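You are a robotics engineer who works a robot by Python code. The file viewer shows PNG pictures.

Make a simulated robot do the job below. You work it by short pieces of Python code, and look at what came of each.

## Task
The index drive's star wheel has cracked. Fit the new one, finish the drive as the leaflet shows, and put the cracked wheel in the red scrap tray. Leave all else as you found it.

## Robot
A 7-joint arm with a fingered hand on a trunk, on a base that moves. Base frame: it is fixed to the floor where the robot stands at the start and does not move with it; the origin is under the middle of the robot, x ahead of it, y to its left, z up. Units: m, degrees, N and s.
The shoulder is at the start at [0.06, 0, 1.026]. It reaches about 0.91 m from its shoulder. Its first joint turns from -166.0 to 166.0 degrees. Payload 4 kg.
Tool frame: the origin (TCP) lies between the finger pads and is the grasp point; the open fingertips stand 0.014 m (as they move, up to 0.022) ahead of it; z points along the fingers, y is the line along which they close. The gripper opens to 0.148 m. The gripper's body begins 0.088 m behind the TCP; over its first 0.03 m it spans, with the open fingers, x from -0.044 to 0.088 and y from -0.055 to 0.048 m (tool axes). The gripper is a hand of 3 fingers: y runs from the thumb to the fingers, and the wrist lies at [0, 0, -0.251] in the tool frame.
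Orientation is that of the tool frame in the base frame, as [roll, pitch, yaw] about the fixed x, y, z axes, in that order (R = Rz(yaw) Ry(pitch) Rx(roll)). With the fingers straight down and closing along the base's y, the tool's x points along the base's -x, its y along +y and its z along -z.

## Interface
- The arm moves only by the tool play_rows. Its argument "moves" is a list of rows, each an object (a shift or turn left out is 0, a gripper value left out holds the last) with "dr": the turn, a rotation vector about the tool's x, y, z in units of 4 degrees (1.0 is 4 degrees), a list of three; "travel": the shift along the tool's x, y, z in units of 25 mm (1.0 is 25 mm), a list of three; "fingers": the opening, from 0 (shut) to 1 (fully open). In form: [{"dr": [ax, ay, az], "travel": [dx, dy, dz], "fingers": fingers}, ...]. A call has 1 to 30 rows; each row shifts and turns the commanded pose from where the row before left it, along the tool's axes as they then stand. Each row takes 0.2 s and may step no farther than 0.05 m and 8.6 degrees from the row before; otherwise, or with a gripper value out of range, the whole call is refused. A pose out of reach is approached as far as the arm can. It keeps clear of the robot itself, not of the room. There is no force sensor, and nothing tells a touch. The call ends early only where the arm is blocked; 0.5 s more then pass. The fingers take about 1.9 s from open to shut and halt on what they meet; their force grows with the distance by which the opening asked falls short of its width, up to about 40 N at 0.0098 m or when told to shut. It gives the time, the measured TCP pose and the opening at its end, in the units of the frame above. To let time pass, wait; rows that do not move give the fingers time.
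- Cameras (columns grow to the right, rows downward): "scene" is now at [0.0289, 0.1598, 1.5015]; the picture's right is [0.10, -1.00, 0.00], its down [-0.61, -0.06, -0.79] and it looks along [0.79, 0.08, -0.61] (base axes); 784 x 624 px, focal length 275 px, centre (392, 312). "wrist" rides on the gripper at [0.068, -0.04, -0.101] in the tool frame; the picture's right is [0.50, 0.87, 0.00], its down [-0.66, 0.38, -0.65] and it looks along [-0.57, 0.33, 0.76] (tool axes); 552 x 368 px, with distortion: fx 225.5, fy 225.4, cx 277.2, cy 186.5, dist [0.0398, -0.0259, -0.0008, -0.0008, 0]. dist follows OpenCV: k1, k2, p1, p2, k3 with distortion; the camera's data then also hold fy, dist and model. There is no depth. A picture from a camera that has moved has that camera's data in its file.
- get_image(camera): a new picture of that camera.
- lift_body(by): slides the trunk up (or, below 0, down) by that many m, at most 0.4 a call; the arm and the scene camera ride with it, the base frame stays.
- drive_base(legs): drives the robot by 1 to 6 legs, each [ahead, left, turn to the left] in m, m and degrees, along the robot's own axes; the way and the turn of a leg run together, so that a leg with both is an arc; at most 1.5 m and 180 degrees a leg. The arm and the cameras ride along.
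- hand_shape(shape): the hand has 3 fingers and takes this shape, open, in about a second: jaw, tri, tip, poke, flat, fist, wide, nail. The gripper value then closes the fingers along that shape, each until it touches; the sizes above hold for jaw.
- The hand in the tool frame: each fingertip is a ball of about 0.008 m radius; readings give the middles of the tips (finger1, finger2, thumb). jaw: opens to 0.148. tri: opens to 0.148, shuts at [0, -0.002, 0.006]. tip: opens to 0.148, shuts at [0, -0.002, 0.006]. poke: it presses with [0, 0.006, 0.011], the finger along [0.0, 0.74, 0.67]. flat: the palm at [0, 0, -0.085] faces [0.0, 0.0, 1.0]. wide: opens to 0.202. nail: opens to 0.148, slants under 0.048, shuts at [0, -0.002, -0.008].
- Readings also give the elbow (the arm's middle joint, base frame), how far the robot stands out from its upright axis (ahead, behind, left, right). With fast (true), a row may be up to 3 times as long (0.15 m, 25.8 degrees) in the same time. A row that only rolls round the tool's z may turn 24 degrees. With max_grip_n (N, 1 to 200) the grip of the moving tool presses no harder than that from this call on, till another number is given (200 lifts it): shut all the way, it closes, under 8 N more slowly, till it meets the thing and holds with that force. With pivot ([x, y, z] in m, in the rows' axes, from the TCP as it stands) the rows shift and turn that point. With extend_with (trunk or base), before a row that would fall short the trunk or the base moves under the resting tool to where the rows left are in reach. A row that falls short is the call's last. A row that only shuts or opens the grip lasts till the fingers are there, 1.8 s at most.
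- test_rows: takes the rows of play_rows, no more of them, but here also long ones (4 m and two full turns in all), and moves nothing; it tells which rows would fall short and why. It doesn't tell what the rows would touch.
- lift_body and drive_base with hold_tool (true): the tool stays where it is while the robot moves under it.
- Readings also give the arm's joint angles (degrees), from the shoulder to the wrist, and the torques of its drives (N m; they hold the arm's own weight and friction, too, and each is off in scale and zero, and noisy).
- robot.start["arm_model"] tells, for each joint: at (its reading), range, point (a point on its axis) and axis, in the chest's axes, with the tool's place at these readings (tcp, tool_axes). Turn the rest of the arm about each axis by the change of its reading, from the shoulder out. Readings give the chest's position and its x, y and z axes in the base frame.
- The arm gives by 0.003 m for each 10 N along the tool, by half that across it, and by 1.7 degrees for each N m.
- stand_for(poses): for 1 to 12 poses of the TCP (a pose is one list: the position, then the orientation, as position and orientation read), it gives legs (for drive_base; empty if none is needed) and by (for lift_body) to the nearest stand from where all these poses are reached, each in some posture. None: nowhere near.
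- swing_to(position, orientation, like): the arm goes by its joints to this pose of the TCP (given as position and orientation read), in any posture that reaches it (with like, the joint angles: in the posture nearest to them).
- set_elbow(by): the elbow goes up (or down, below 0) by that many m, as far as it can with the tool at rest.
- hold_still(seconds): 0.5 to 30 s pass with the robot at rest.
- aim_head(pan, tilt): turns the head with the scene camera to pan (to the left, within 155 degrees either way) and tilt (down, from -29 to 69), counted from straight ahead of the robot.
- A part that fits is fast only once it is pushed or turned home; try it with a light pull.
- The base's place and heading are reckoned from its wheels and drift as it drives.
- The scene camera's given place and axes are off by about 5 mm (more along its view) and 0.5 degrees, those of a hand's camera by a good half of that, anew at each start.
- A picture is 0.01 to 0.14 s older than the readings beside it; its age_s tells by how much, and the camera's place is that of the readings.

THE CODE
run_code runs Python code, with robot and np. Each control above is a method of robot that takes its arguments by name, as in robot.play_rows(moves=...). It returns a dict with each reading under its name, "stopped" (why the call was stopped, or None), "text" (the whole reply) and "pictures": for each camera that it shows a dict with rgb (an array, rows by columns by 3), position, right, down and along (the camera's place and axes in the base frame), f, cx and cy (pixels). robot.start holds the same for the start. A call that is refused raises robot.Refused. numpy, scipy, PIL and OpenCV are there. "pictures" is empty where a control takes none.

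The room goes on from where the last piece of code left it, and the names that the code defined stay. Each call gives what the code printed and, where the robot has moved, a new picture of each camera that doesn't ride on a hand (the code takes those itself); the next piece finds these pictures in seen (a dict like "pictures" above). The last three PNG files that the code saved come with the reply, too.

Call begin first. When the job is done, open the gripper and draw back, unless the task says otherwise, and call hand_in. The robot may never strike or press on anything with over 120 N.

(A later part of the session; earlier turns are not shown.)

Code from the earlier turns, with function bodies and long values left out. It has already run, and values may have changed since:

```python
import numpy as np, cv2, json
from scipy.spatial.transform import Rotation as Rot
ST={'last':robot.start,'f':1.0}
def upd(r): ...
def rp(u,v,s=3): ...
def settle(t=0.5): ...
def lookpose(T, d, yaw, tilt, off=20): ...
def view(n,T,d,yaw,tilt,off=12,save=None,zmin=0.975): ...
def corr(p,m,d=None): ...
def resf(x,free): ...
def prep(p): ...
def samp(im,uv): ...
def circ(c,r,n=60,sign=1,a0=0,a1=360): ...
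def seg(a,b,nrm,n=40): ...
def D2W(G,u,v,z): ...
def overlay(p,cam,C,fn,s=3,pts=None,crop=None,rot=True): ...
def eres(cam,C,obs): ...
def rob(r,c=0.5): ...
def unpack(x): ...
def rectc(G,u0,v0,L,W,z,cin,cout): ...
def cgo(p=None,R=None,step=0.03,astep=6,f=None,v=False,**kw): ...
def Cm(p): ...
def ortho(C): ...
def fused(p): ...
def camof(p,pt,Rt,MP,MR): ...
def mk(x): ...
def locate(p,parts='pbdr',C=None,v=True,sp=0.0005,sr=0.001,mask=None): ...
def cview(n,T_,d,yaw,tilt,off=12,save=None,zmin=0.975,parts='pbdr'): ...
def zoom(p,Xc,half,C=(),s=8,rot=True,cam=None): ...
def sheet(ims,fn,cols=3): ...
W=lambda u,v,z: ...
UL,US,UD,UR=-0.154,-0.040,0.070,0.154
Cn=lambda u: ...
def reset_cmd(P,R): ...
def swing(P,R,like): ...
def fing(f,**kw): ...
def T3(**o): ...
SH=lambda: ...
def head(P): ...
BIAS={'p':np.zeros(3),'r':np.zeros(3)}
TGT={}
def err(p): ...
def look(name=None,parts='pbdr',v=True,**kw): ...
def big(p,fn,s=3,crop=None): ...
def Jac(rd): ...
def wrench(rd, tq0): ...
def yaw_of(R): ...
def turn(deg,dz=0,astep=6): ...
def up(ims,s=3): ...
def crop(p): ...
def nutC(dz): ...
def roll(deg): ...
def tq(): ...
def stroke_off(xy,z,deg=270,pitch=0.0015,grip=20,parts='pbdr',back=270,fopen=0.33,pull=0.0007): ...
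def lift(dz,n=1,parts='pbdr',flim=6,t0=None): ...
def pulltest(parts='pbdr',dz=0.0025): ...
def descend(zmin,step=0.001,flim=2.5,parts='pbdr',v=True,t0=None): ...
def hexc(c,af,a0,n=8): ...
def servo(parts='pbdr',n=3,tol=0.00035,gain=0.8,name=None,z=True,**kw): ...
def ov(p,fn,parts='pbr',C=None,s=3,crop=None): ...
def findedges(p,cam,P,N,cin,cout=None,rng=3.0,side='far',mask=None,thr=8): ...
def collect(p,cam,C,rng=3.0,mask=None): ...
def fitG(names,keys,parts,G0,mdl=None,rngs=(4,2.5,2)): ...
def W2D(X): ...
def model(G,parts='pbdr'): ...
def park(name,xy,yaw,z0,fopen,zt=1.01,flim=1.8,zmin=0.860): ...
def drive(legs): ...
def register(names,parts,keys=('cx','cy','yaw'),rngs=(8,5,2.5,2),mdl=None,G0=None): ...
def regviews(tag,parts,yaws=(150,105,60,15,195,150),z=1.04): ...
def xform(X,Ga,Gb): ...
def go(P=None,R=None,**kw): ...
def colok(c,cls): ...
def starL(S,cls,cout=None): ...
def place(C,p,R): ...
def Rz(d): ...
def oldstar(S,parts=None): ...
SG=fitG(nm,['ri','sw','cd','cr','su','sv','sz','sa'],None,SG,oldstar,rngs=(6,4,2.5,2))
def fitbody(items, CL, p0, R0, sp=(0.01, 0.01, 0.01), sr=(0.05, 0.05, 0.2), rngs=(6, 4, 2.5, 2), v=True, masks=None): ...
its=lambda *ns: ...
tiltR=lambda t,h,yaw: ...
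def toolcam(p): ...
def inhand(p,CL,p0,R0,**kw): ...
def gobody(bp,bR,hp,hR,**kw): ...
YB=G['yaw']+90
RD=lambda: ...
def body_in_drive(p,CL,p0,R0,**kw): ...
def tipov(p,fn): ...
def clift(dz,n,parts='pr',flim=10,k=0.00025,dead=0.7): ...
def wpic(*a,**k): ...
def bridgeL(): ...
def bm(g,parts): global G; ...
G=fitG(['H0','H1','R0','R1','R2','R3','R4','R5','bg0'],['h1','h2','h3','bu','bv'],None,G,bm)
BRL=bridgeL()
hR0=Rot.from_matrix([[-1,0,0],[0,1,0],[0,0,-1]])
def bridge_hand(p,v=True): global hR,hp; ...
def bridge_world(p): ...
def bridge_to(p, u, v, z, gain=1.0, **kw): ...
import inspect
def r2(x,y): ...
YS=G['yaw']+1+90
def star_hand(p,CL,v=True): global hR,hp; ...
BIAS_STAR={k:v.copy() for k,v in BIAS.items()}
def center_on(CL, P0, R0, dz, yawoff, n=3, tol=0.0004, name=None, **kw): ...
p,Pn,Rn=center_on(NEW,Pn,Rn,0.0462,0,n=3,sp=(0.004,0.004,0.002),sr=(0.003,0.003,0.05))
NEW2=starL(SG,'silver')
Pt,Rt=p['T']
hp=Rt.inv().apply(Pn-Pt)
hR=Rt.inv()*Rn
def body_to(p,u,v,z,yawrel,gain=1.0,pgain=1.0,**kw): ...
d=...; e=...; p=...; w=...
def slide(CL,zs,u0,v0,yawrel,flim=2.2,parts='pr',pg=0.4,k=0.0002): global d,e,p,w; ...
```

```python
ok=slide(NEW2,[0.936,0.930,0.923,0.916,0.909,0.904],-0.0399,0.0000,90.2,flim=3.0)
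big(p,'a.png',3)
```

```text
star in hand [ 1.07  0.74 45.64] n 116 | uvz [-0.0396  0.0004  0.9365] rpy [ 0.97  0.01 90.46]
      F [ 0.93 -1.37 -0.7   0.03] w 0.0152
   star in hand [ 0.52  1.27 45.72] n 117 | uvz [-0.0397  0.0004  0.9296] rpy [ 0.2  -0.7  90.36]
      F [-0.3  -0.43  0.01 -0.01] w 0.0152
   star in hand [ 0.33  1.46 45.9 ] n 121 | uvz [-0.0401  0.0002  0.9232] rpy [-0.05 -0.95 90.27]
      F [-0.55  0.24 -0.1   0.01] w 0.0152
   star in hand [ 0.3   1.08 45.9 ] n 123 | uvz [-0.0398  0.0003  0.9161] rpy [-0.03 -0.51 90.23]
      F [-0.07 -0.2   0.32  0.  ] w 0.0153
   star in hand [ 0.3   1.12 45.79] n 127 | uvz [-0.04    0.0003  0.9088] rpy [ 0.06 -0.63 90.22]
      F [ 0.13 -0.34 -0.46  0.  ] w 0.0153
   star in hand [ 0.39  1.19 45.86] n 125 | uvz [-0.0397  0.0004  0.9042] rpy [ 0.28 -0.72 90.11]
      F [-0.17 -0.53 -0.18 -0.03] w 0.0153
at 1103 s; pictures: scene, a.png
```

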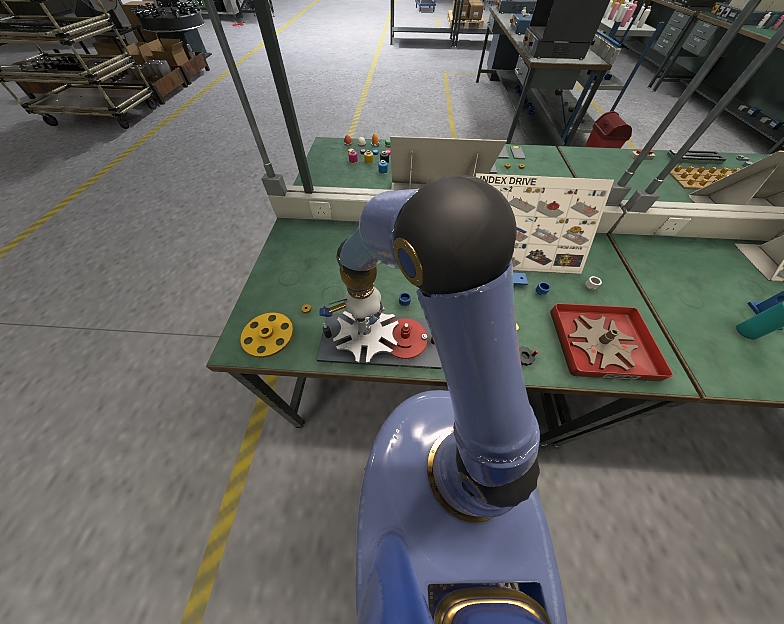

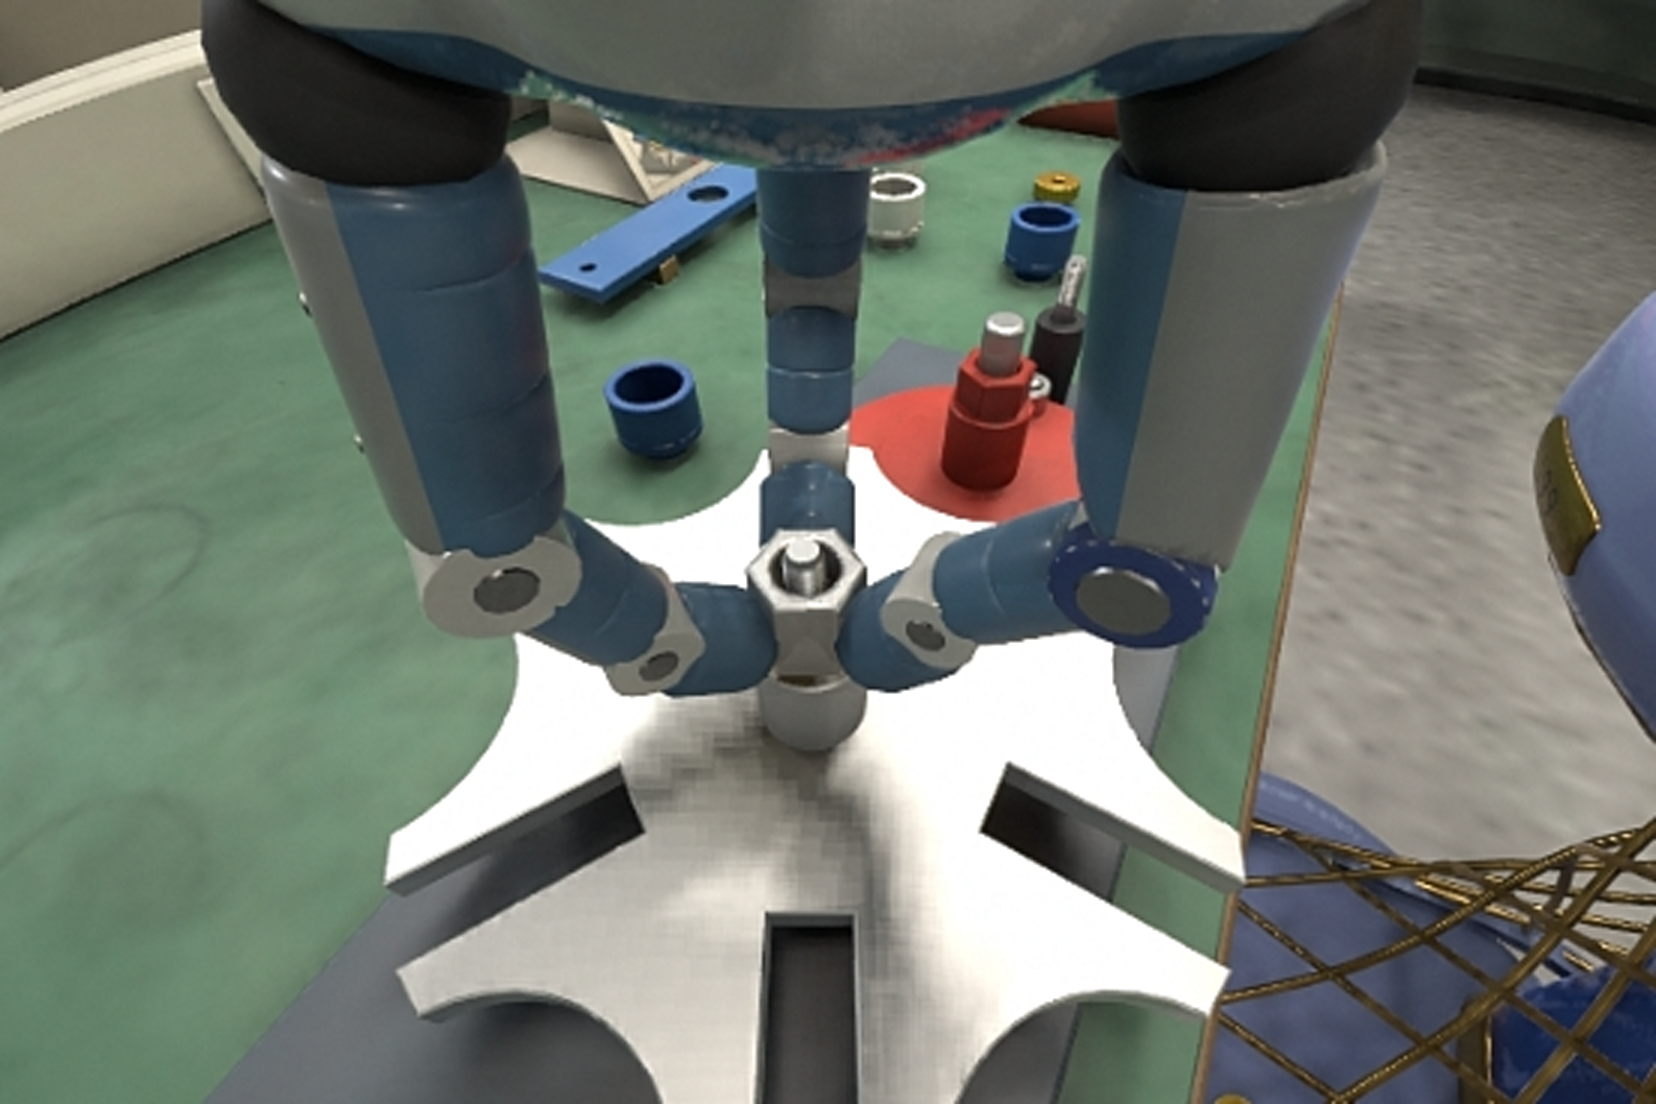

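```python
ok=slide(NEW2,[0.9015,0.8995,0.8975,0.8955,0.8935,0.892,0.891,0.890],-0.0399,0.0000,90.2,flim=3.5)
big(p,'a.png',2)
```

```text
star in hand [ 0.42  1.22 45.83] n 124 | uvz [-0.0397  0.      0.902 ] rpy [ 0.27 -0.22 89.87]
      F [-1.73 -0.96 -0.34 -0.01] w 0.0153
   star in hand [ 0.44  1.24 45.86] n 127 | uvz [-0.0403  0.0001  0.899 ] rpy [ 0.28 -0.36 89.88]
      F [-0.6  -0.68  0.37 -0.01] w 0.0153
   star in hand [ 0.33  1.15 45.88] n 124 | uvz [-0.0411  0.0003  0.8985] rpy [ 0.21 -0.28 89.86]
      F [-0.27 -0.49  0.04 -0.01] w 0.0153
   star in hand [ 0.39  0.97 45.95] n 124 | uvz [-0.0394  0.0012  0.8935] rpy [ 0.36 -0.35 90.17]
      F [-1.26 -0.37 -0.34  0.  ] w 0.0153
   star in hand [ 0.39  0.95 45.92] n 123 | uvz [-0.0394  0.0011  0.8935] rpy [ 0.37 -0.34 90.17]
      F [-1.29 -0.64 -0.15  0.  ] w 0.0153
   star in hand [ 0.37  0.9  45.9 ] n 123 | uvz [-0.04   -0.0004  0.893 ] rpy [ 0.34 -0.04 90.28]
      F [-2.95  0.   -1.26  0.04] w 0.0153
   star in hand [ 0.25  0.79 45.69] n 122 | uvz [-0.0401 -0.0003  0.8929] rpy [ 0.16  0.05 90.32]
      F [-0.67  0.06 -5.72 -0.  ] w 0.0153
contact
at 1111 s; pictures: scene, a.png
```

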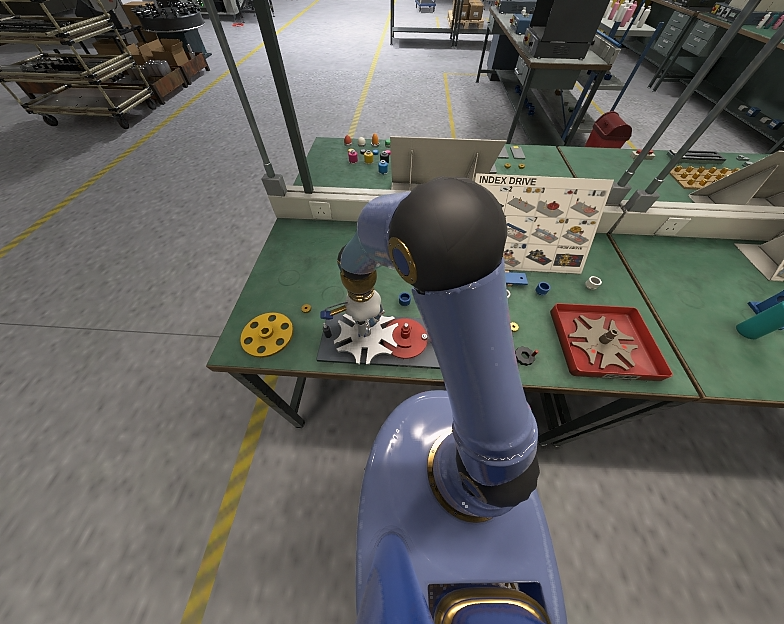

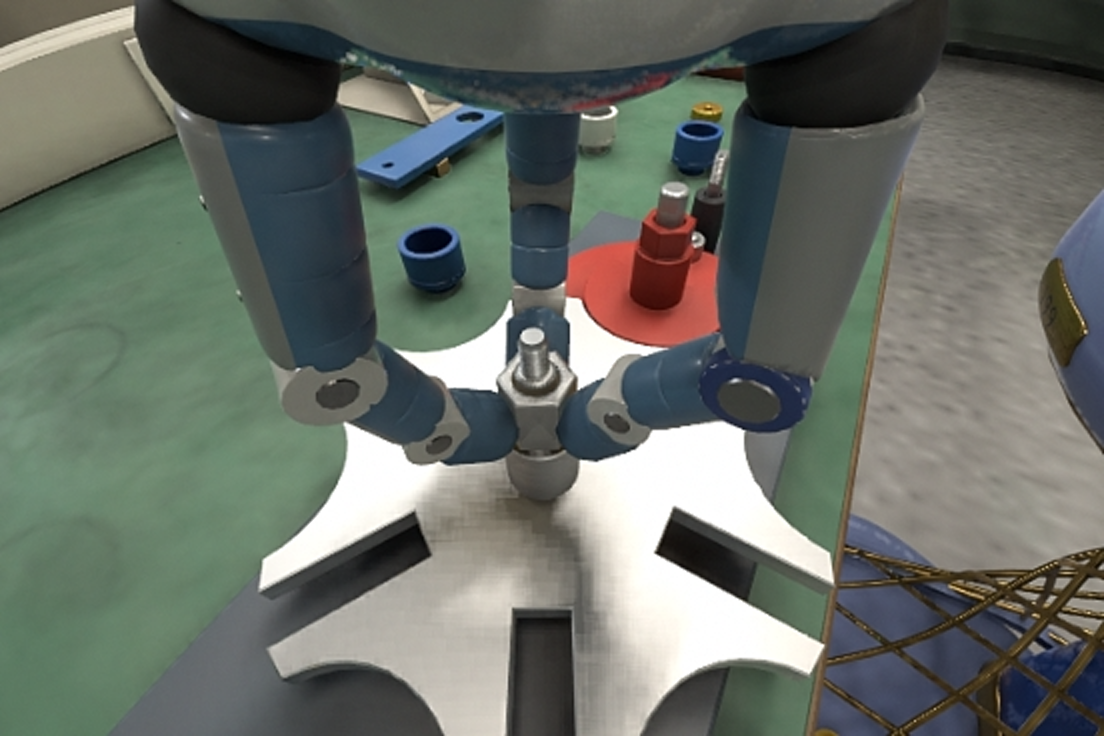

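```python
fing(0.4);p=look('ns_rel','pr',v=False);star_hand(p,NEW2)
go(TGT['p']+[0,0,0.045],YS,step=0.012)
fing(0.9)
go([*W(US+0.02,-0.01,0)[:2],1.01],YB+30,step=0.03)
p=look('ns_chk','pr');big(p,'a.png',3)
Ps,Rs=body_in_drive(p,NEW2,W(US,0,0.8923),Rot.from_euler('z',G['yaw']+0.3,degrees=True),sp=(0.002,0.002,0.003),sr=(0.02,0.02,0.05))
```

```text
star in hand [ 0.1   0.83 43.47] n 137 | uvz [-0.0395 -0.0003  0.8925] rpy [ 0.16  0.07 90.26]
look n 111 err mm [ 0.96 -2.02 -1.35] deg [ 0.04 -0.05 -0.05] w 0.1331 tq [-0.36, -11.2, 0.14, -5.55, 0.01, 0.02, 0.06]
  body uvz [-0.0388  0.0004  0.8922] rpy [ 0.11  0.2  90.3 ] n 200
at 1118 s; pictures: scene, a.png
```

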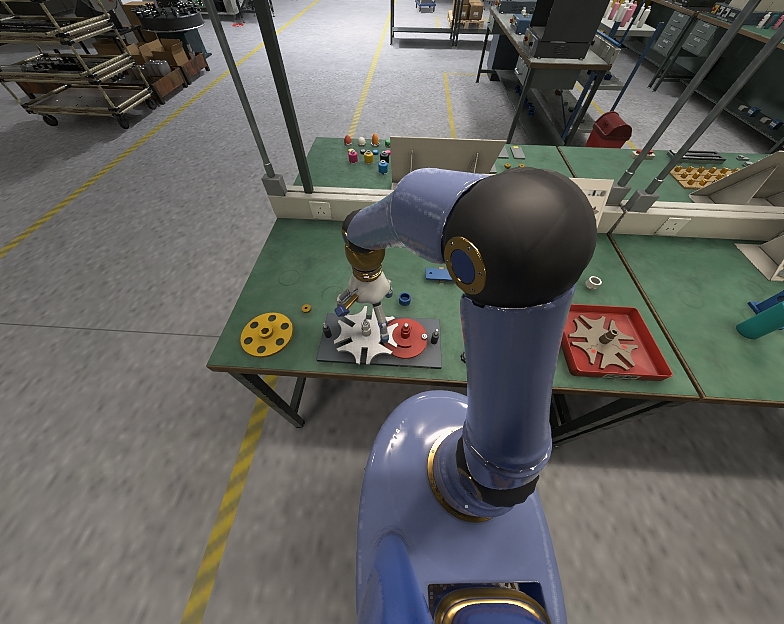

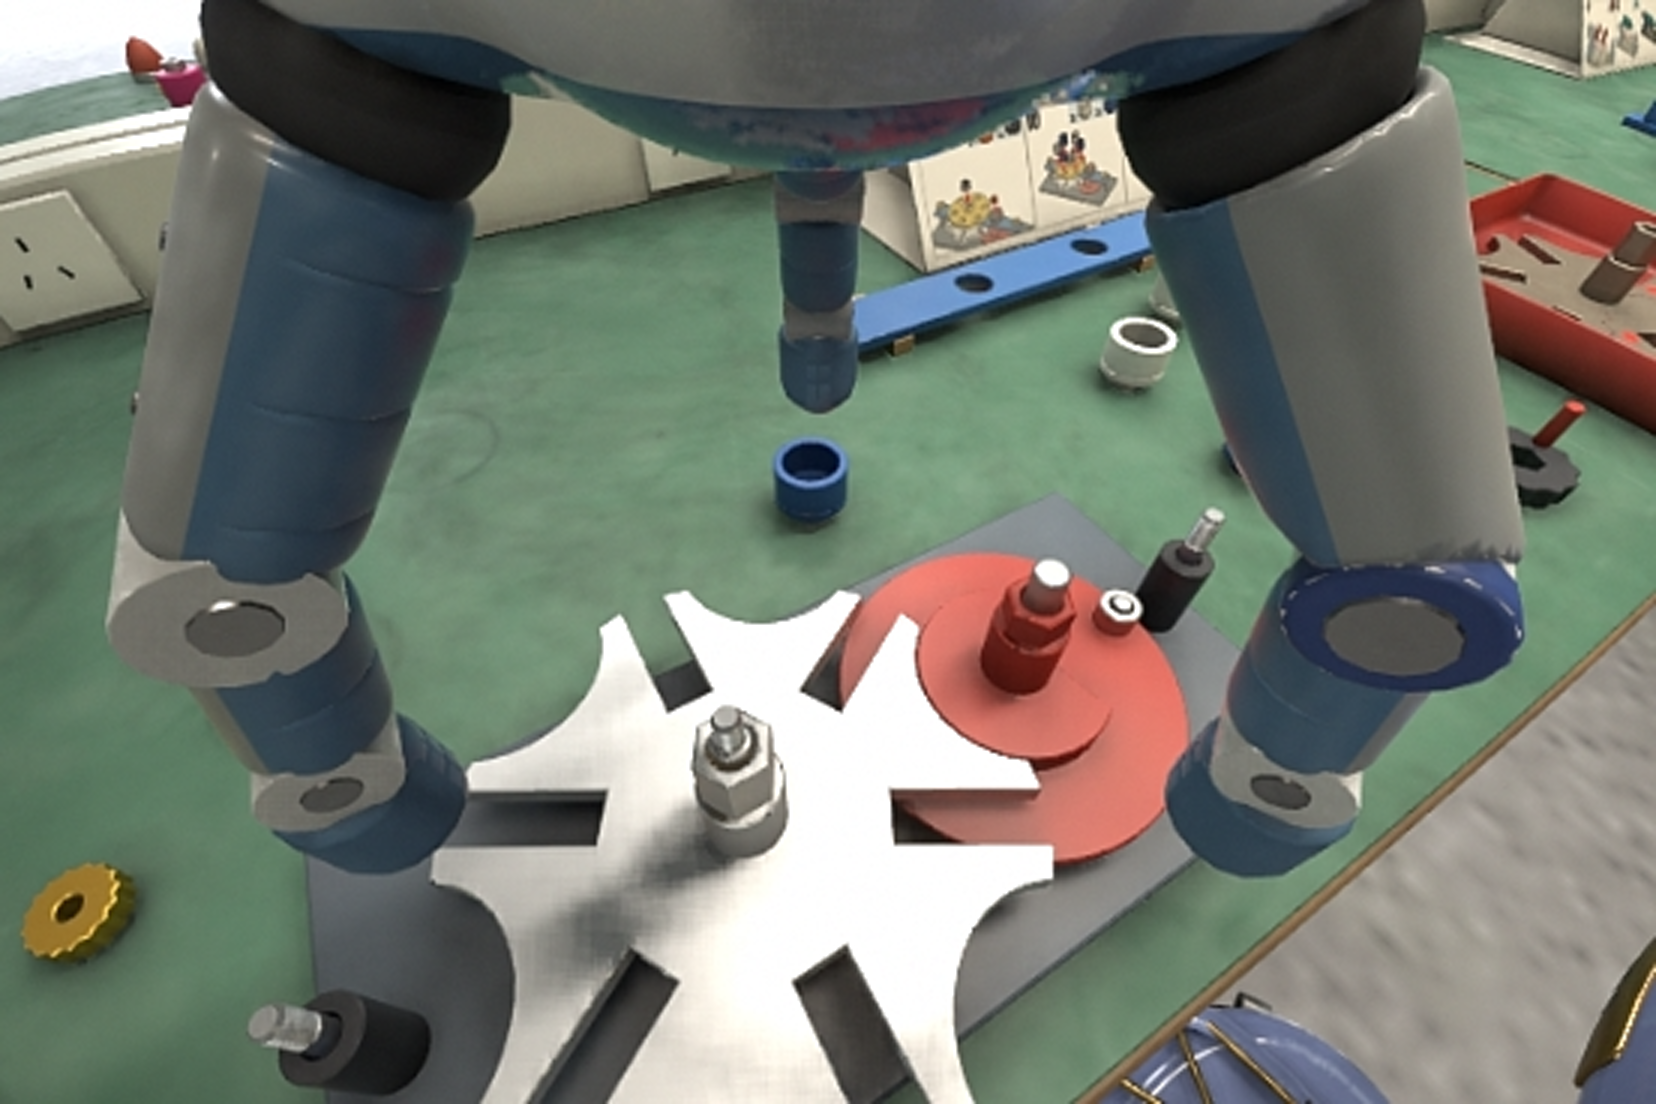

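```python
upd(robot.hand_shape(shape='jaw'));ST['f']=1.0
fing(0.57,max_grip_n=200)
Pb=W(0.3045,0.2662,0.8677);Rb=RD()*Rot.from_euler('z',-0.18,degrees=True)
BIAS['p']=np.array([0.0005,0.0005,0.0]);
def over_bridge(du,dv,dz,n=3,tol=0.0004):
    global Pb,Rb,p
    for i in range(n):
        p=look('ob','p',v=False)
        Pb,Rb=fitbody([(p,p['cam'])],BRL,Pb,Rb,v=False,sp=(0.002,0.002,0.002),sr=(0.004,0.004,0.01),rngs=(5,3,2))
        e=Pb+Rb.apply([du,dv,0])+[0,0,dz]-p['T'][0]
        print('  rel err',(e*1e3).round(2),'bridge',W2D(Pb).round(4),(RD().inv()*Rb).as_euler('xyz',degrees=True).round(2),'n',sum(len(o[1]) for o in ST['fobs'][0]),'rot err',np.degrees(err(p)[1]).round(2))
        if np.abs(e).max()<tol or i==n-1: break
        go(TGT['p']+0.85*e,step=0.01)
go([0.80,0.14,1.0],YB,step=0.04)
go(Pb+Rb.apply([-0.0012,0.012,0])+[0,0,0.04],YB-0.18,step=0.025)
over_bridge(-0.0012,0.012,0.04,n=2)
big(p,'a.png',2);print(ST['last']['fingertips'])
```

```text
rel err [ 1.35 -0.11  0.5 ] bridge [0.3052 0.2658 0.8673] [-0.21 -0.33 -0.15] n 236 rot err [ 0.16  0.   -0.19]
  rel err [ 0.25 -0.14 -0.36] bridge [0.3051 0.2663 0.8667] [-0.29 -0.32 -0.15] n 235 rot err [ 0.2  -0.03 -0.18]
[[0.0431, 0.0251, 0.0057], [-0.0425, 0.0252, 0.0056], [-0.0006, -0.0494, 0.0058]]
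at 1126 s; pictures: scene, a.png
```

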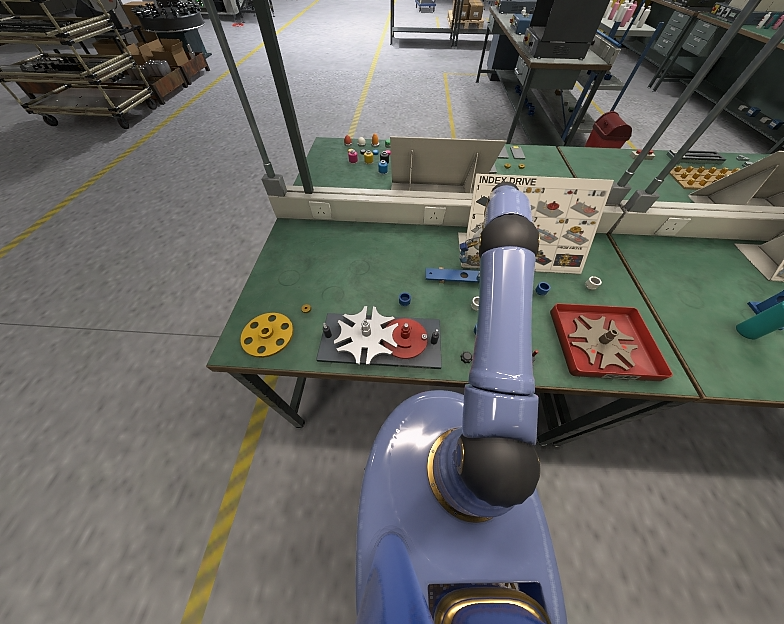

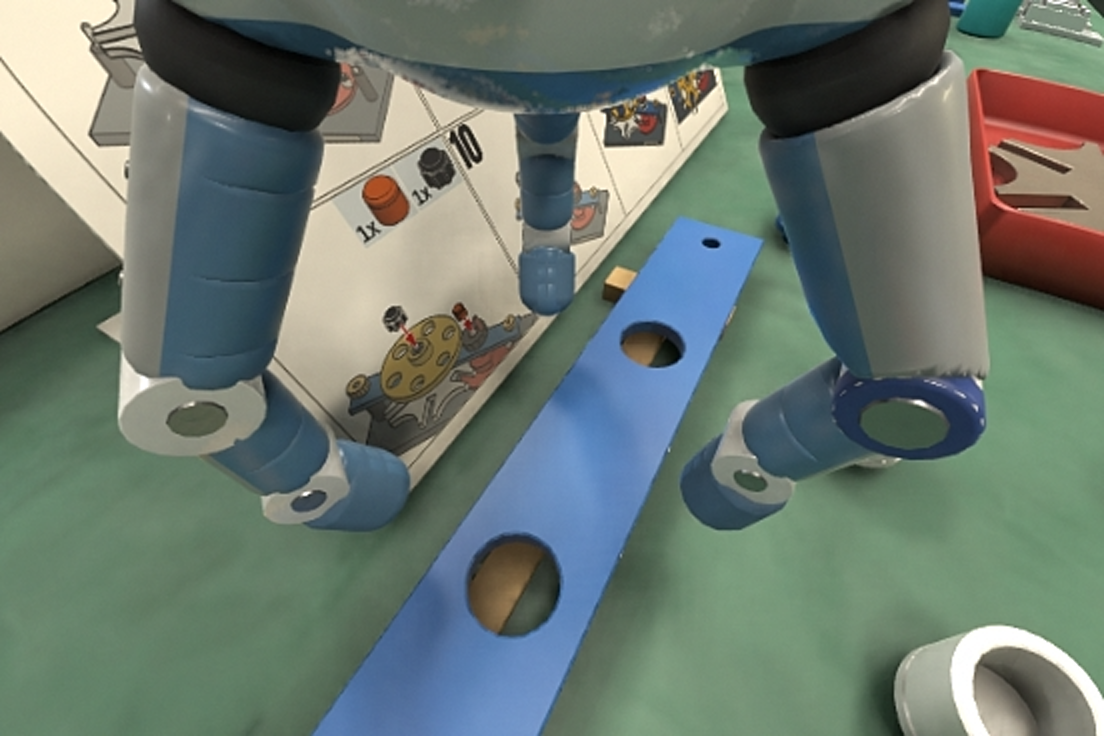

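```python
go(TGT['p']-[0,0,0.028],step=0.008);over_bridge(-0.0012,0.012,0.012,n=2);ST['t0']=tq()
go(TGT['p']-[0,0,0.0104],step=0.004);over_bridge(-0.0012,0.0115,0.0014,n=3);print(wrench(ST['last'],ST['t0']).round(2))
for f in [0.50,0.45,0.42,0.395,0.37]:
    fing(f);p=look('bg','p',v=False);w=wrench(ST['last'],ST['t0'])
    print(f,ST['last']['grip_width'],w.round(2),np.round(np.array(ST['last']['fingertips'])*1e3,1).tolist())
Pt,Rt=p['T'];hp=Rt.inv().apply(Pb-Pt);hR=Rt.inv()*Rb
bridge_hand(p);bridge_world(p)
big(p,'a.png',2)
```

```text
rel err [-0.07 -0.13  0.15] bridge [0.3058 0.2658 0.8672] [-0.38 -0.28 -0.18] n 223 rot err [ 0.19 -0.12 -0.19]
  rel err [-0.43 -1.07  0.47] bridge [0.3057 0.2657 0.8668] [-0.39 -0.23 -0.19] n 204 rot err [ 0.17 -0.05 -0.2 ]
  rel err [ 0.29 -0.02 -0.08] bridge [0.3048 0.2657 0.8669] [-0.38 -0.19 -0.23] n 206 rot err [ 0.21 -0.07 -0.24]
[ 0.07  0.   -0.47 -0.02]
0.5 0.0741 [-0.02 -0.08 -0.26 -0.03] [[39.6, 23.7, 6.1], [-38.8, 23.3, 5.4], [-0.5, -45.1, 6.4]]
0.45 0.0664 [ 0.74 -0.12  0.   -0.04] [[36.5, 21.0, 6.7], [-37.1, 20.6, 6.5], [-0.3, -42.4, 6.0]]
0.42 0.0651 [-0.44  0.02  0.16 -0.04] [[33.5, 18.5, 4.9], [-32.5, 19.8, 4.8], [-0.8, -41.6, 5.9]]
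0.395 0.0621 [ 0.79 -0.27 -0.03 -0.03] [[29.2, 19.2, 5.3], [-29.1, 18.9, 5.1], [0.1, -42.4, 5.7]]
0.37 0.0563 [ 1.06 -0.25 -1.12 -0.  ] [[22.8, 18.5, 3.8], [-23.3, 18.6, 3.5], [-0.5, -40.6, 5.4]]
   bridge in hand mm [ -1.21 -10.97   1.63] roll,pitch,yaw [-0.3  -0.36 -0.05] n 183 tips [[22.8, 18.5, 3.8], [-23.3, 18.6, 3.5], [-0.5, -40.6, 5.4]]
   bridge uvz [0.3047 0.2657 0.867 ] rpy [-0.32 -0.1  -0.47]
at 1138 s; pictures: scene, a.png
```

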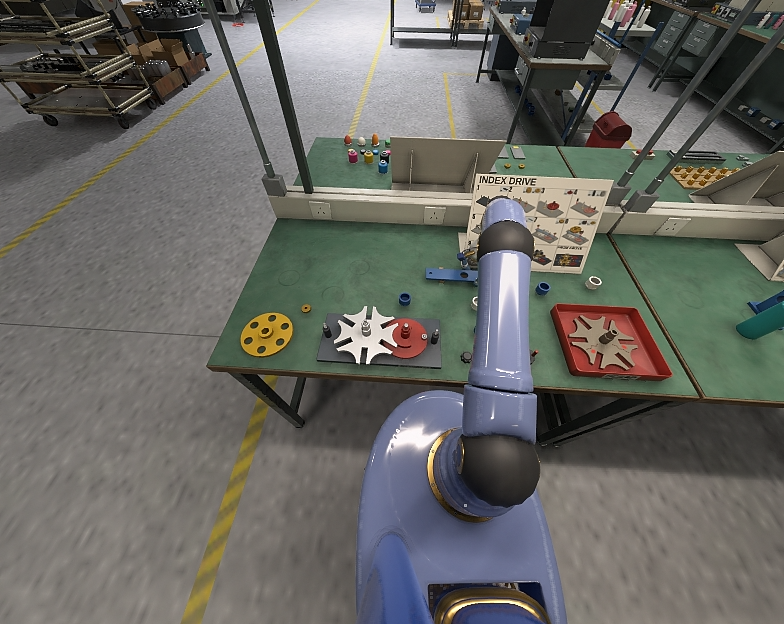

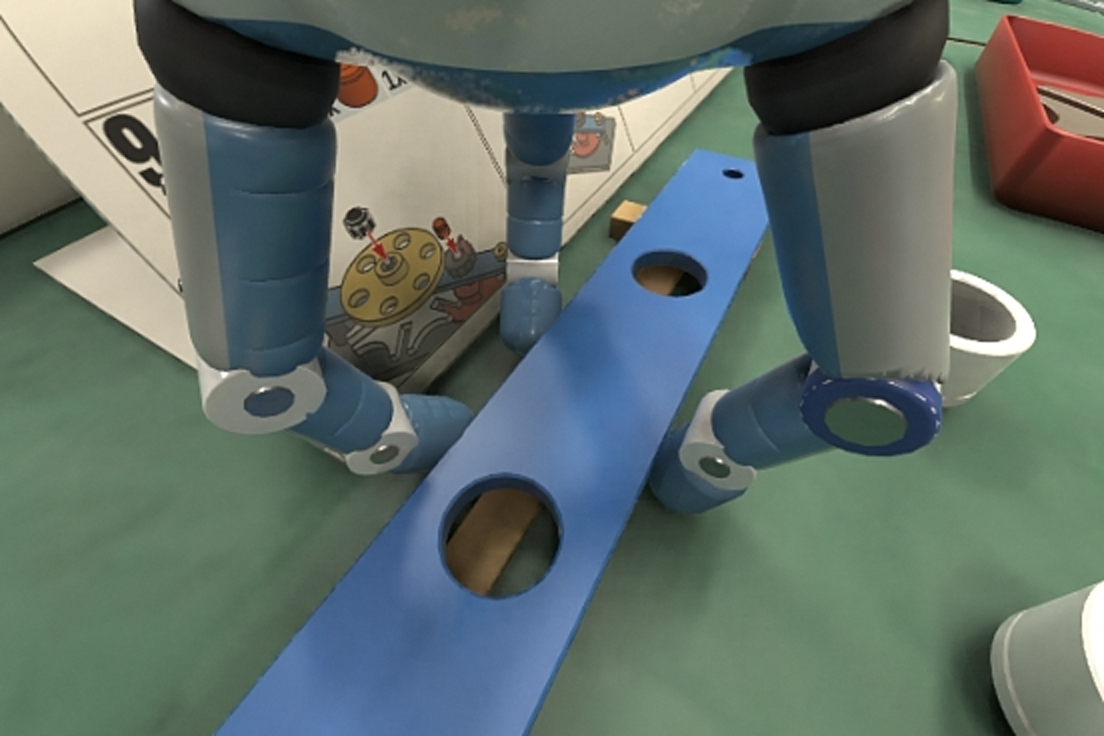

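```python
for dz in [0.002,0.002,0.001,0,0,0,0]:
    if dz: go(TGT['p']+[0,0,dz],step=0.001)
    else: settle(0.5)
    p=look('bl','p',v=False);print(wrench(ST['last'],ST['t0']).round(2),ST['last']['grip_width']);bridge_hand(p);bridge_world(p)
big(p,'a.png',2)
```

```text
[-0.07 -0.17  1.61 -0.04] 0.0569
   bridge in hand mm [ -0.93 -10.45   3.26] roll,pitch,yaw [-0.66 -0.41  0.11] n 186 tips [[24.6, 19.2, 4.0], [-24.1, 18.5, 4.2], [-1.2, -41.5, 6.7]]
   bridge uvz [0.3057 0.2672 0.8678] rpy [-0.59 -0.24 -0.3 ]
[-0.29 -0.13  2.05 -0.04] 0.0543
   bridge in hand mm [ -0.88 -10.44   4.32] roll,pitch,yaw [-0.63 -0.4   0.  ] n 185 tips [[21.4, 18.4, 4.0], [-20.3, 19.0, 4.0], [-0.5, -40.8, 7.0]]
   bridge uvz [0.3047 0.2675 0.8677] rpy [-0.52 -0.18 -0.41]
[ 0.09  0.06  1.3  -0.05] 0.0555
   bridge in hand mm [ -0.99 -10.17   6.  ] roll,pitch,yaw [-0.47 -0.37 -0.02] n 186 tips [[25.3, 20.4, 4.7], [-25.0, 19.9, 4.8], [0.1, -39.6, 6.4]]
   bridge uvz [0.3066 0.2674 0.8682] rpy [-0.43 -0.24 -0.4 ]
[ 0.2   0.2   1.6  -0.02] 0.056
   bridge in hand mm [ -0.96 -10.24   5.98] roll,pitch,yaw [-0.52 -0.36 -0.01] n 186 tips [[25.3, 20.4, 4.7], [-25.1, 18.6, 4.5], [0.1, -39.6, 6.4]]
   bridge uvz [0.3066 0.2675 0.8682] rpy [-0.47 -0.24 -0.39]
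[ 0.09  0.24  1.88 -0.01] 0.0557
   bridge in hand mm [ -0.97 -10.23   6.  ] roll,pitch,yaw [-0.43 -0.34 -0.02] n 185 tips [[25.1, 19.8, 4.4], [-25.1, 18.6, 4.5], [0.1, -39.6, 6.4]]
   bridge uvz [0.3066 0.2675 0.8682] rpy [-0.38 -0.22 -0.4 ]
[ 0.27  0.3   1.92 -0.01] 0.0557
   bridge in hand mm [ -0.93 -10.2    6.01] roll,pitch,yaw [-0.5  -0.36 -0.03] n 187 tips [[25.1, 19.8, 4.4], [-25.1, 18.6, 4.5], [0.1, -39.6, 6.4]]
   bridge uvz [0.3066 0.2675 0.8682] rpy [-0.45 -0.24 -0.41]
[ 0.13  0.3   2.14 -0.02] 0.0557
   bridge in hand mm [ -0.95 -10.19   6.04] roll,pitch,yaw [-0.51 -0.37 -0.04] n 185 tips [[25.1, 19.8, 4.4], [-25.1, 18.6, 4.5], [0.1, -39.6, 6.4]]
   bridge uvz [0.3066 0.2675 0.8681] rpy [-0.46 -0.25 -0.43]
at 1146 s; pictures: scene, a.png
```

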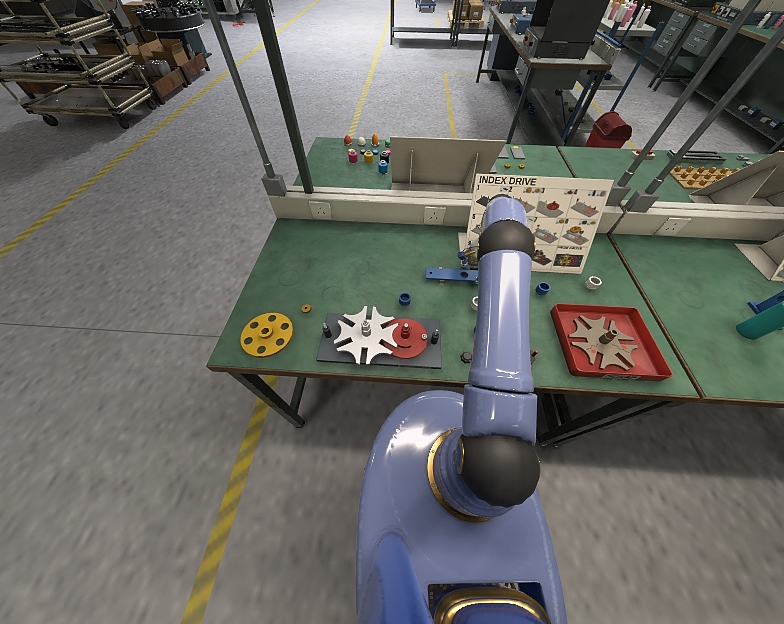

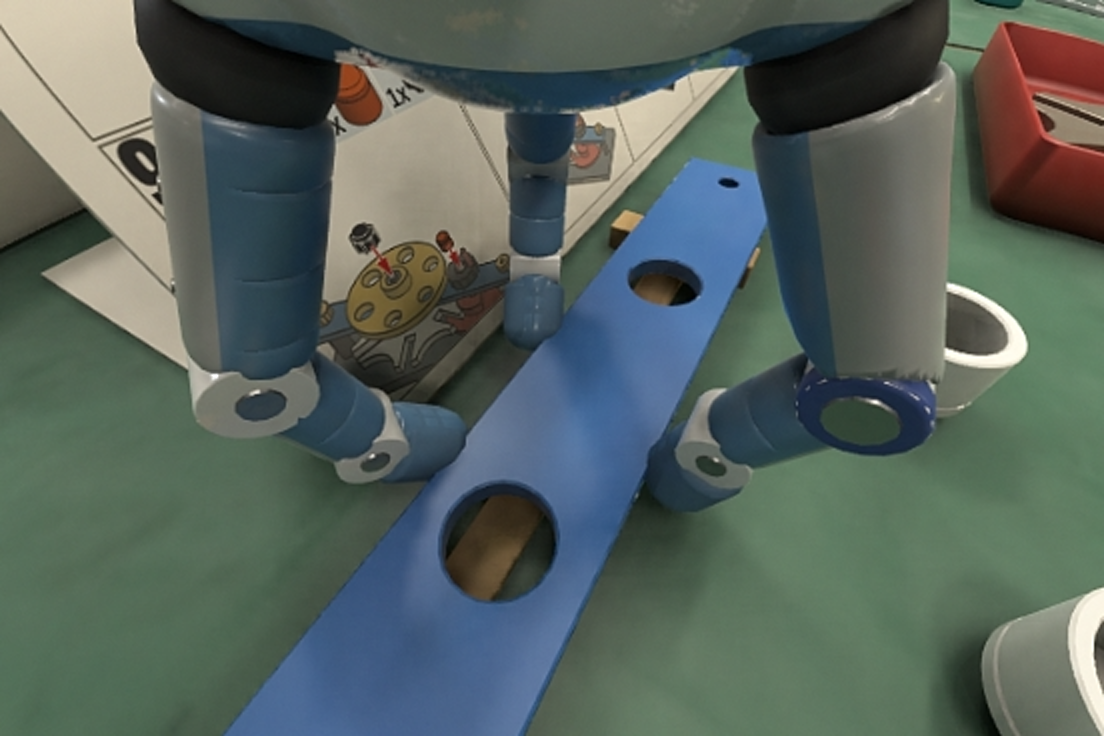

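```python
def tips(): return np.round(np.array(ST['last']['fingertips'])*1e3,1).tolist()
def poll(n,pic=True):
    global p
    for i in range(n):
        settle(0.5);s=''
        if pic:
            p=wpic('poll');locate(p,'p',v=False);bridge_hand(p,v=False)
            s='hp %s rpy %s'%((hp*1e3).round(1),(hR0.inv()*hR).as_euler('xyz',degrees=True).round(1))
        print('   w',ST['last']['grip_width'],tips(),'F',wrench(ST['last'],ST['t0'])[:3].round(1),s)
def regrip_prep(dz=0.0008,dv=0.0115,du=-0.0012):
    global hp,hR,Pb,Rb,p
    fing(0.55,max_grip_n=200)
    over_bridge(du,dv,dz,n=3,tol=0.0005);ST['t0']=tq()
    Pt,Rt=p['T'];hp=Rt.inv().apply(Pb-Pt);hR=Rt.inv()*Rb
Pb=W(0.3066,0.2675,0.8678)
regrip_prep()
fing(0.46);fing(0.41);poll(5)
go(TGT['p']+[0,0,0.004],step=0.002);poll(6);bridge_world(p)
```

```text
rel err [ 1.46 -0.08 -6.18] bridge [0.3058 0.267  0.867 ] [-0.4  -0.21 -0.45] n 210 rot err [ 0.21  0.05 -0.22]
  rel err [ 0.3   0.2  -0.36] bridge [0.3057 0.2677 0.8671] [-0.43 -0.2  -0.43] n 202 rot err [ 0.2  -0.02 -0.21]
   w 0.0577 [[24.0, 18.9, 4.9], [-24.6, 18.4, 5.5], [0.5, -40.6, 6.2]] F [ 0.7  0.  -0.3] hp [ -0.8 -11.1   1.4] rpy [-0.5 -0.4  0. ]
   w 0.0593 [[28.9, 20.2, 5.3], [-29.4, 20.2, 6.1], [0.0, -41.1, 6.6]] F [ 1.6 -0.2 -1.5] hp [ -0.8 -10.9   1.6] rpy [-0.5 -0.3  0. ]
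   w 0.0609 [[30.2, 20.3, 5.4], [-30.9, 19.4, 5.6], [-0.1, -41.4, 5.7]] F [ 1.6  0.1 -0.1] hp [ -1.  -10.9   1.4] rpy [-0.4 -0.3  0. ]
   w 0.0609 [[30.2, 20.3, 5.4], [-30.9, 19.4, 5.6], [-0.1, -41.4, 5.7]] F [ 1.4 -0.1 -0.3] hp [ -1.  -10.8   1.5] rpy [-0.4 -0.4 -0. ]
   w 0.0609 [[30.2, 20.3, 5.4], [-30.9, 19.4, 5.6], [-0.1, -41.4, 5.7]] F [ 1.2 -0.1 -0.8] hp [ -1.  -10.8   1.5] rpy [-0.4 -0.4 -0. ]
   w 0.0603 [[29.8, 20.1, 6.0], [-30.9, 19.4, 5.6], [-0.1, -41.4, 5.7]] F [-0.2  0.   2. ] hp [ -1.1 -10.6   4.7] rpy [-0.5 -0.4 -0. ]
   w 0.0611 [[31.7, 19.8, 6.0], [-30.9, 19.4, 5.6], [-0.1, -41.4, 5.7]] F [-0.1  0.1  1.8] hp [ -1.  -10.4   4.7] rpy [-0.5 -0.4 -0.1]
   w 0.0611 [[31.7, 19.8, 6.0], [-30.9, 19.4, 5.6], [-0.1, -41.4, 5.7]] F [ 0.3 -0.   1.7] hp [ -1.  -10.4   4.7] rpy [-0.5 -0.4 -0.1]
   w 0.0611 [[31.7, 19.8, 6.0], [-30.9, 19.4, 5.6], [-0.1, -41.4, 5.7]] F [ 0.1 -0.1  1.7] hp [ -1.  -10.4   4.7] rpy [-0.5 -0.4 -0.1]
   w 0.0611 [[31.7, 19.8, 6.0], [-30.9, 19.4, 5.6], [-0.1, -41.4, 5.7]] F [ 0.  -0.1  1.9] hp [ -1.  -10.4   4.7] rpy [-0.5 -0.4 -0.1]
   w 0.0611 [[31.7, 19.8, 6.0], [-30.9, 19.4, 5.6], [-0.1, -41.4, 5.7]] F [-0.   0.   1.7] hp [ -1.  -10.4   4.7] rpy [-0.5 -0.4 -0.1]
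   bridge uvz [0.306  0.2679 0.8677] rpy [-0.4  -0.22 -0.4 ]
at 1157 s; pictures: scene
```

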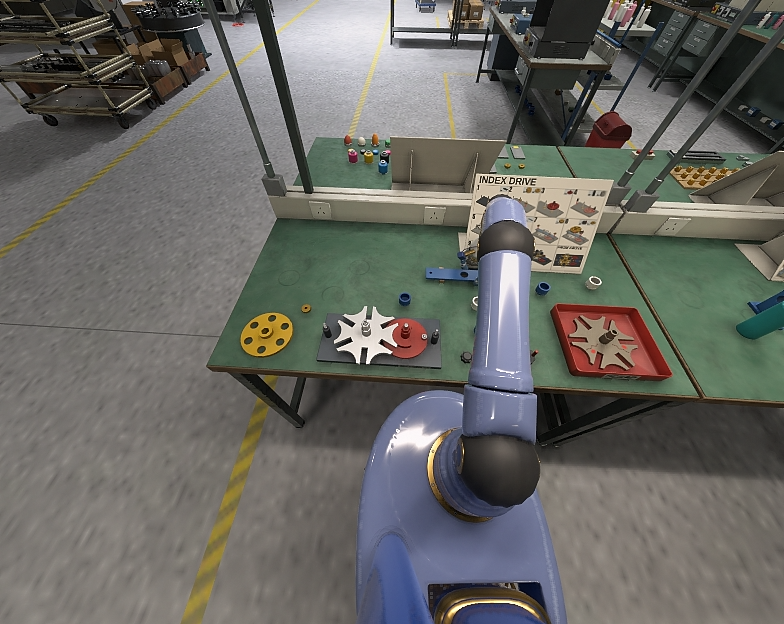

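```python
regrip_prep(dz=0.0008)
fing(0.46);fing(0,max_grip_n=12);poll(6)
go(TGT['p']+[0,0,0.004],step=0.002);poll(6);bridge_world(p)
big(p,'a.png',2)
```

```text
rel err [ 1.13  0.01 -4.46] bridge [0.3061 0.2679 0.8676] [-0.43 -0.22 -0.43] n 211 rot err [ 0.19 -0.03 -0.2 ]
  rel err [ 0.06 -0.02 -0.51] bridge [0.305  0.2687 0.8675] [-0.39 -0.16 -0.36] n 201 rot err [ 0.23 -0.05 -0.14]
  rel err [ 0.05 -0.12 -0.62] bridge [0.3051 0.2687 0.8675] [-0.37 -0.16 -0.36] n 202 rot err [ 0.23 -0.05 -0.14]
   w 0.0572 [[21.0, 17.5, 5.0], [-24.3, 17.1, 3.9], [0.0, -42.1, 5.9]] F [-0.9 -0.3  0.9] hp [ -1.6 -12.7   0.7] rpy [-0.3 -0.4  0.1]
   w 0.0557 [[19.0, 16.2, 4.0], [-22.8, 16.4, 3.9], [0.4, -42.9, 6.1]] F [-0.6 -0.4  0.6] hp [ -1.6 -13.3   0.5] rpy [-0.6 -0.4 -0.1]
   w 0.0562 [[18.8, 14.7, 3.9], [-21.6, 15.1, 3.6], [0.3, -43.8, 6.2]] F [-0.9  0.   0.6] hp [ -1.7 -14.2   0.5] rpy [-0.7 -0.4 -0.4]
   w 0.0568 [[20.1, 13.7, 4.1], [-22.6, 14.9, 3.9], [0.3, -43.8, 6.2]] F [-1.  -0.1  0.6] hp [ -1.7 -14.6   0.6] rpy [-0.8 -0.4 -0.4]
   w 0.057 [[20.1, 14.6, 5.5], [-22.1, 13.3, 3.8], [0.3, -43.8, 6.2]] F [-0.8 -0.1  0.7] hp [ -1.8 -14.8   0.8] rpy [-0.8 -0.4 -0.5]
   w 0.057 [[20.1, 14.6, 5.5], [-22.1, 13.3, 3.8], [0.3, -43.8, 6.2]] F [-0.9 -0.   0.4] hp [ -1.8 -14.9   0.8] rpy [-0.7 -0.4 -0.5]
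   w 0.0568 [[18.7, 14.3, 4.8], [-23.2, 12.8, 4.8], [0.2, -45.2, 6.2]] F [-0.3  0.2  3.7] hp [ -2.  -15.3   1.2] rpy [-0.3 -0.2 -1. ]
   w 0.0568 [[18.7, 14.3, 4.8], [-23.2, 12.8, 4.8], [0.2, -45.2, 6.2]] F [-0.3  0.1  3.5] hp [ -2.  -15.3   1.2] rpy [-0.4 -0.2 -1. ]
   w 0.0568 [[18.7, 14.3, 4.8], [-23.2, 12.8, 4.8], [0.2, -45.2, 6.2]] F [-0.2 -0.   3.9] hp [ -2.  -15.3   1.2] rpy [-0.4 -0.2 -1. ]
   w 0.0568 [[18.7, 14.3, 4.8], [-23.2, 12.8, 4.8], [0.2, -45.2, 6.2]] F [-0.2 -0.   3.5] hp [ -2.  -15.4   1.1] rpy [-0.3 -0.2 -1. ]
   w 0.0568 [[18.7, 14.3, 4.8], [-23.2, 12.8, 4.8], [0.2, -45.2, 6.2]] F [-0.3  0.   3.5] hp [ -2.  -15.3   1.2] rpy [-0.4 -0.2 -1. ]
   w 0.0568 [[18.7, 14.3, 4.8], [-23.2, 12.8, 4.8], [0.2, -45.2, 6.2]] F [-0.3 -0.1  3.8] hp [ -2.  -15.3   1.2] rpy [-0.3 -0.2 -1. ]
   bridge uvz [0.3065 0.2642 0.8707] rpy [-0.27  0.08 -1.3 ]
at 1169 s; pictures: scene, a.png
```

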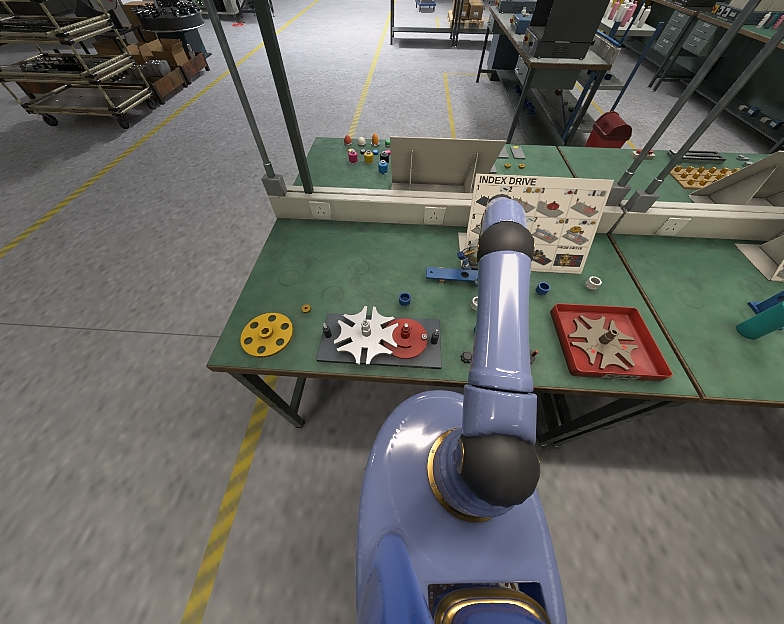

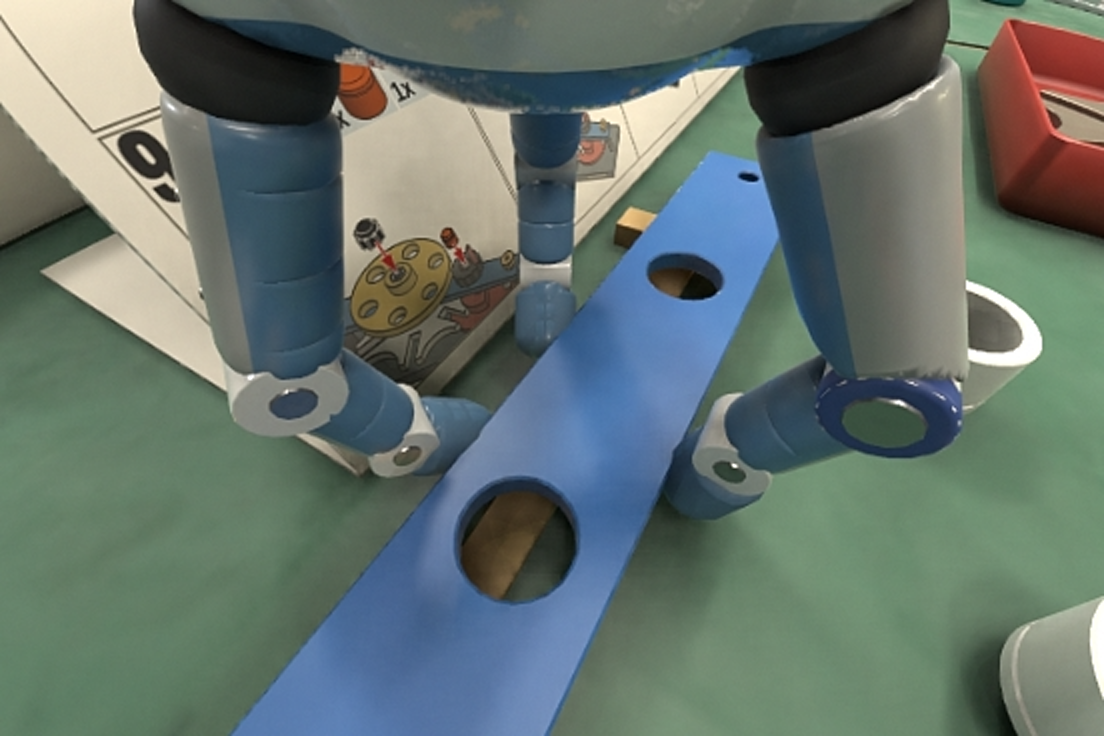

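```python
settle(5);poll(1)
P0=TGT['p'].copy()
for dd in [(0,0.02,0.003),(0,-0.02,0.003),(-0.008,0,0.008),(0,0,0.001)]:
    go(P0+dd,step=0.012);poll(1)
settle(5);poll(1);bridge_world(p)
```

```text
w 0.0568 [[18.7, 14.3, 4.8], [-23.2, 12.8, 4.8], [0.2, -45.2, 6.2]] F [-0.3  0.   3.9] hp [ -2.  -15.4   1.1] rpy [-0.4 -0.2 -0.9]
   w 0.0568 [[18.7, 14.3, 4.8], [-23.2, 12.8, 4.8], [0.2, -45.2, 6.2]] F [-0.2 -0.   3.7] hp [ -2.  -15.4   1.2] rpy [-0.2 -0.2 -1. ]
   w 0.0568 [[18.7, 14.3, 4.8], [-23.2, 12.8, 4.8], [0.2, -45.2, 6.2]] F [-0.3  0.1  4.4] hp [ -2.1 -15.4   1.2] rpy [-0.1 -0.2 -1. ]
   w 0.0568 [[18.7, 14.3, 4.8], [-23.2, 12.8, 4.8], [0.2, -45.2, 6.2]] F [-0.4 -0.1  2.9] hp [ -2.3 -15.4   1.3] rpy [ 0.2 -0.1 -1. ]
   w 0.0568 [[18.7, 14.3, 4.8], [-23.2, 12.8, 4.8], [0.2, -45.2, 6.2]] F [-0.3  0.   3.7] hp [ -2.1 -15.4   1.2] rpy [-0.2 -0.1 -1. ]
   w 0.0568 [[18.7, 14.3, 4.8], [-23.2, 12.8, 4.8], [0.2, -45.2, 6.2]] F [-0.3  0.   3.7] hp [ -2.1 -15.4   1.2] rpy [-0.2 -0.1 -1. ]
   bridge uvz [0.3074 0.2643 0.8734] rpy [-0.1  0.1 -1.4]
at 1186 s; pictures: scene
```

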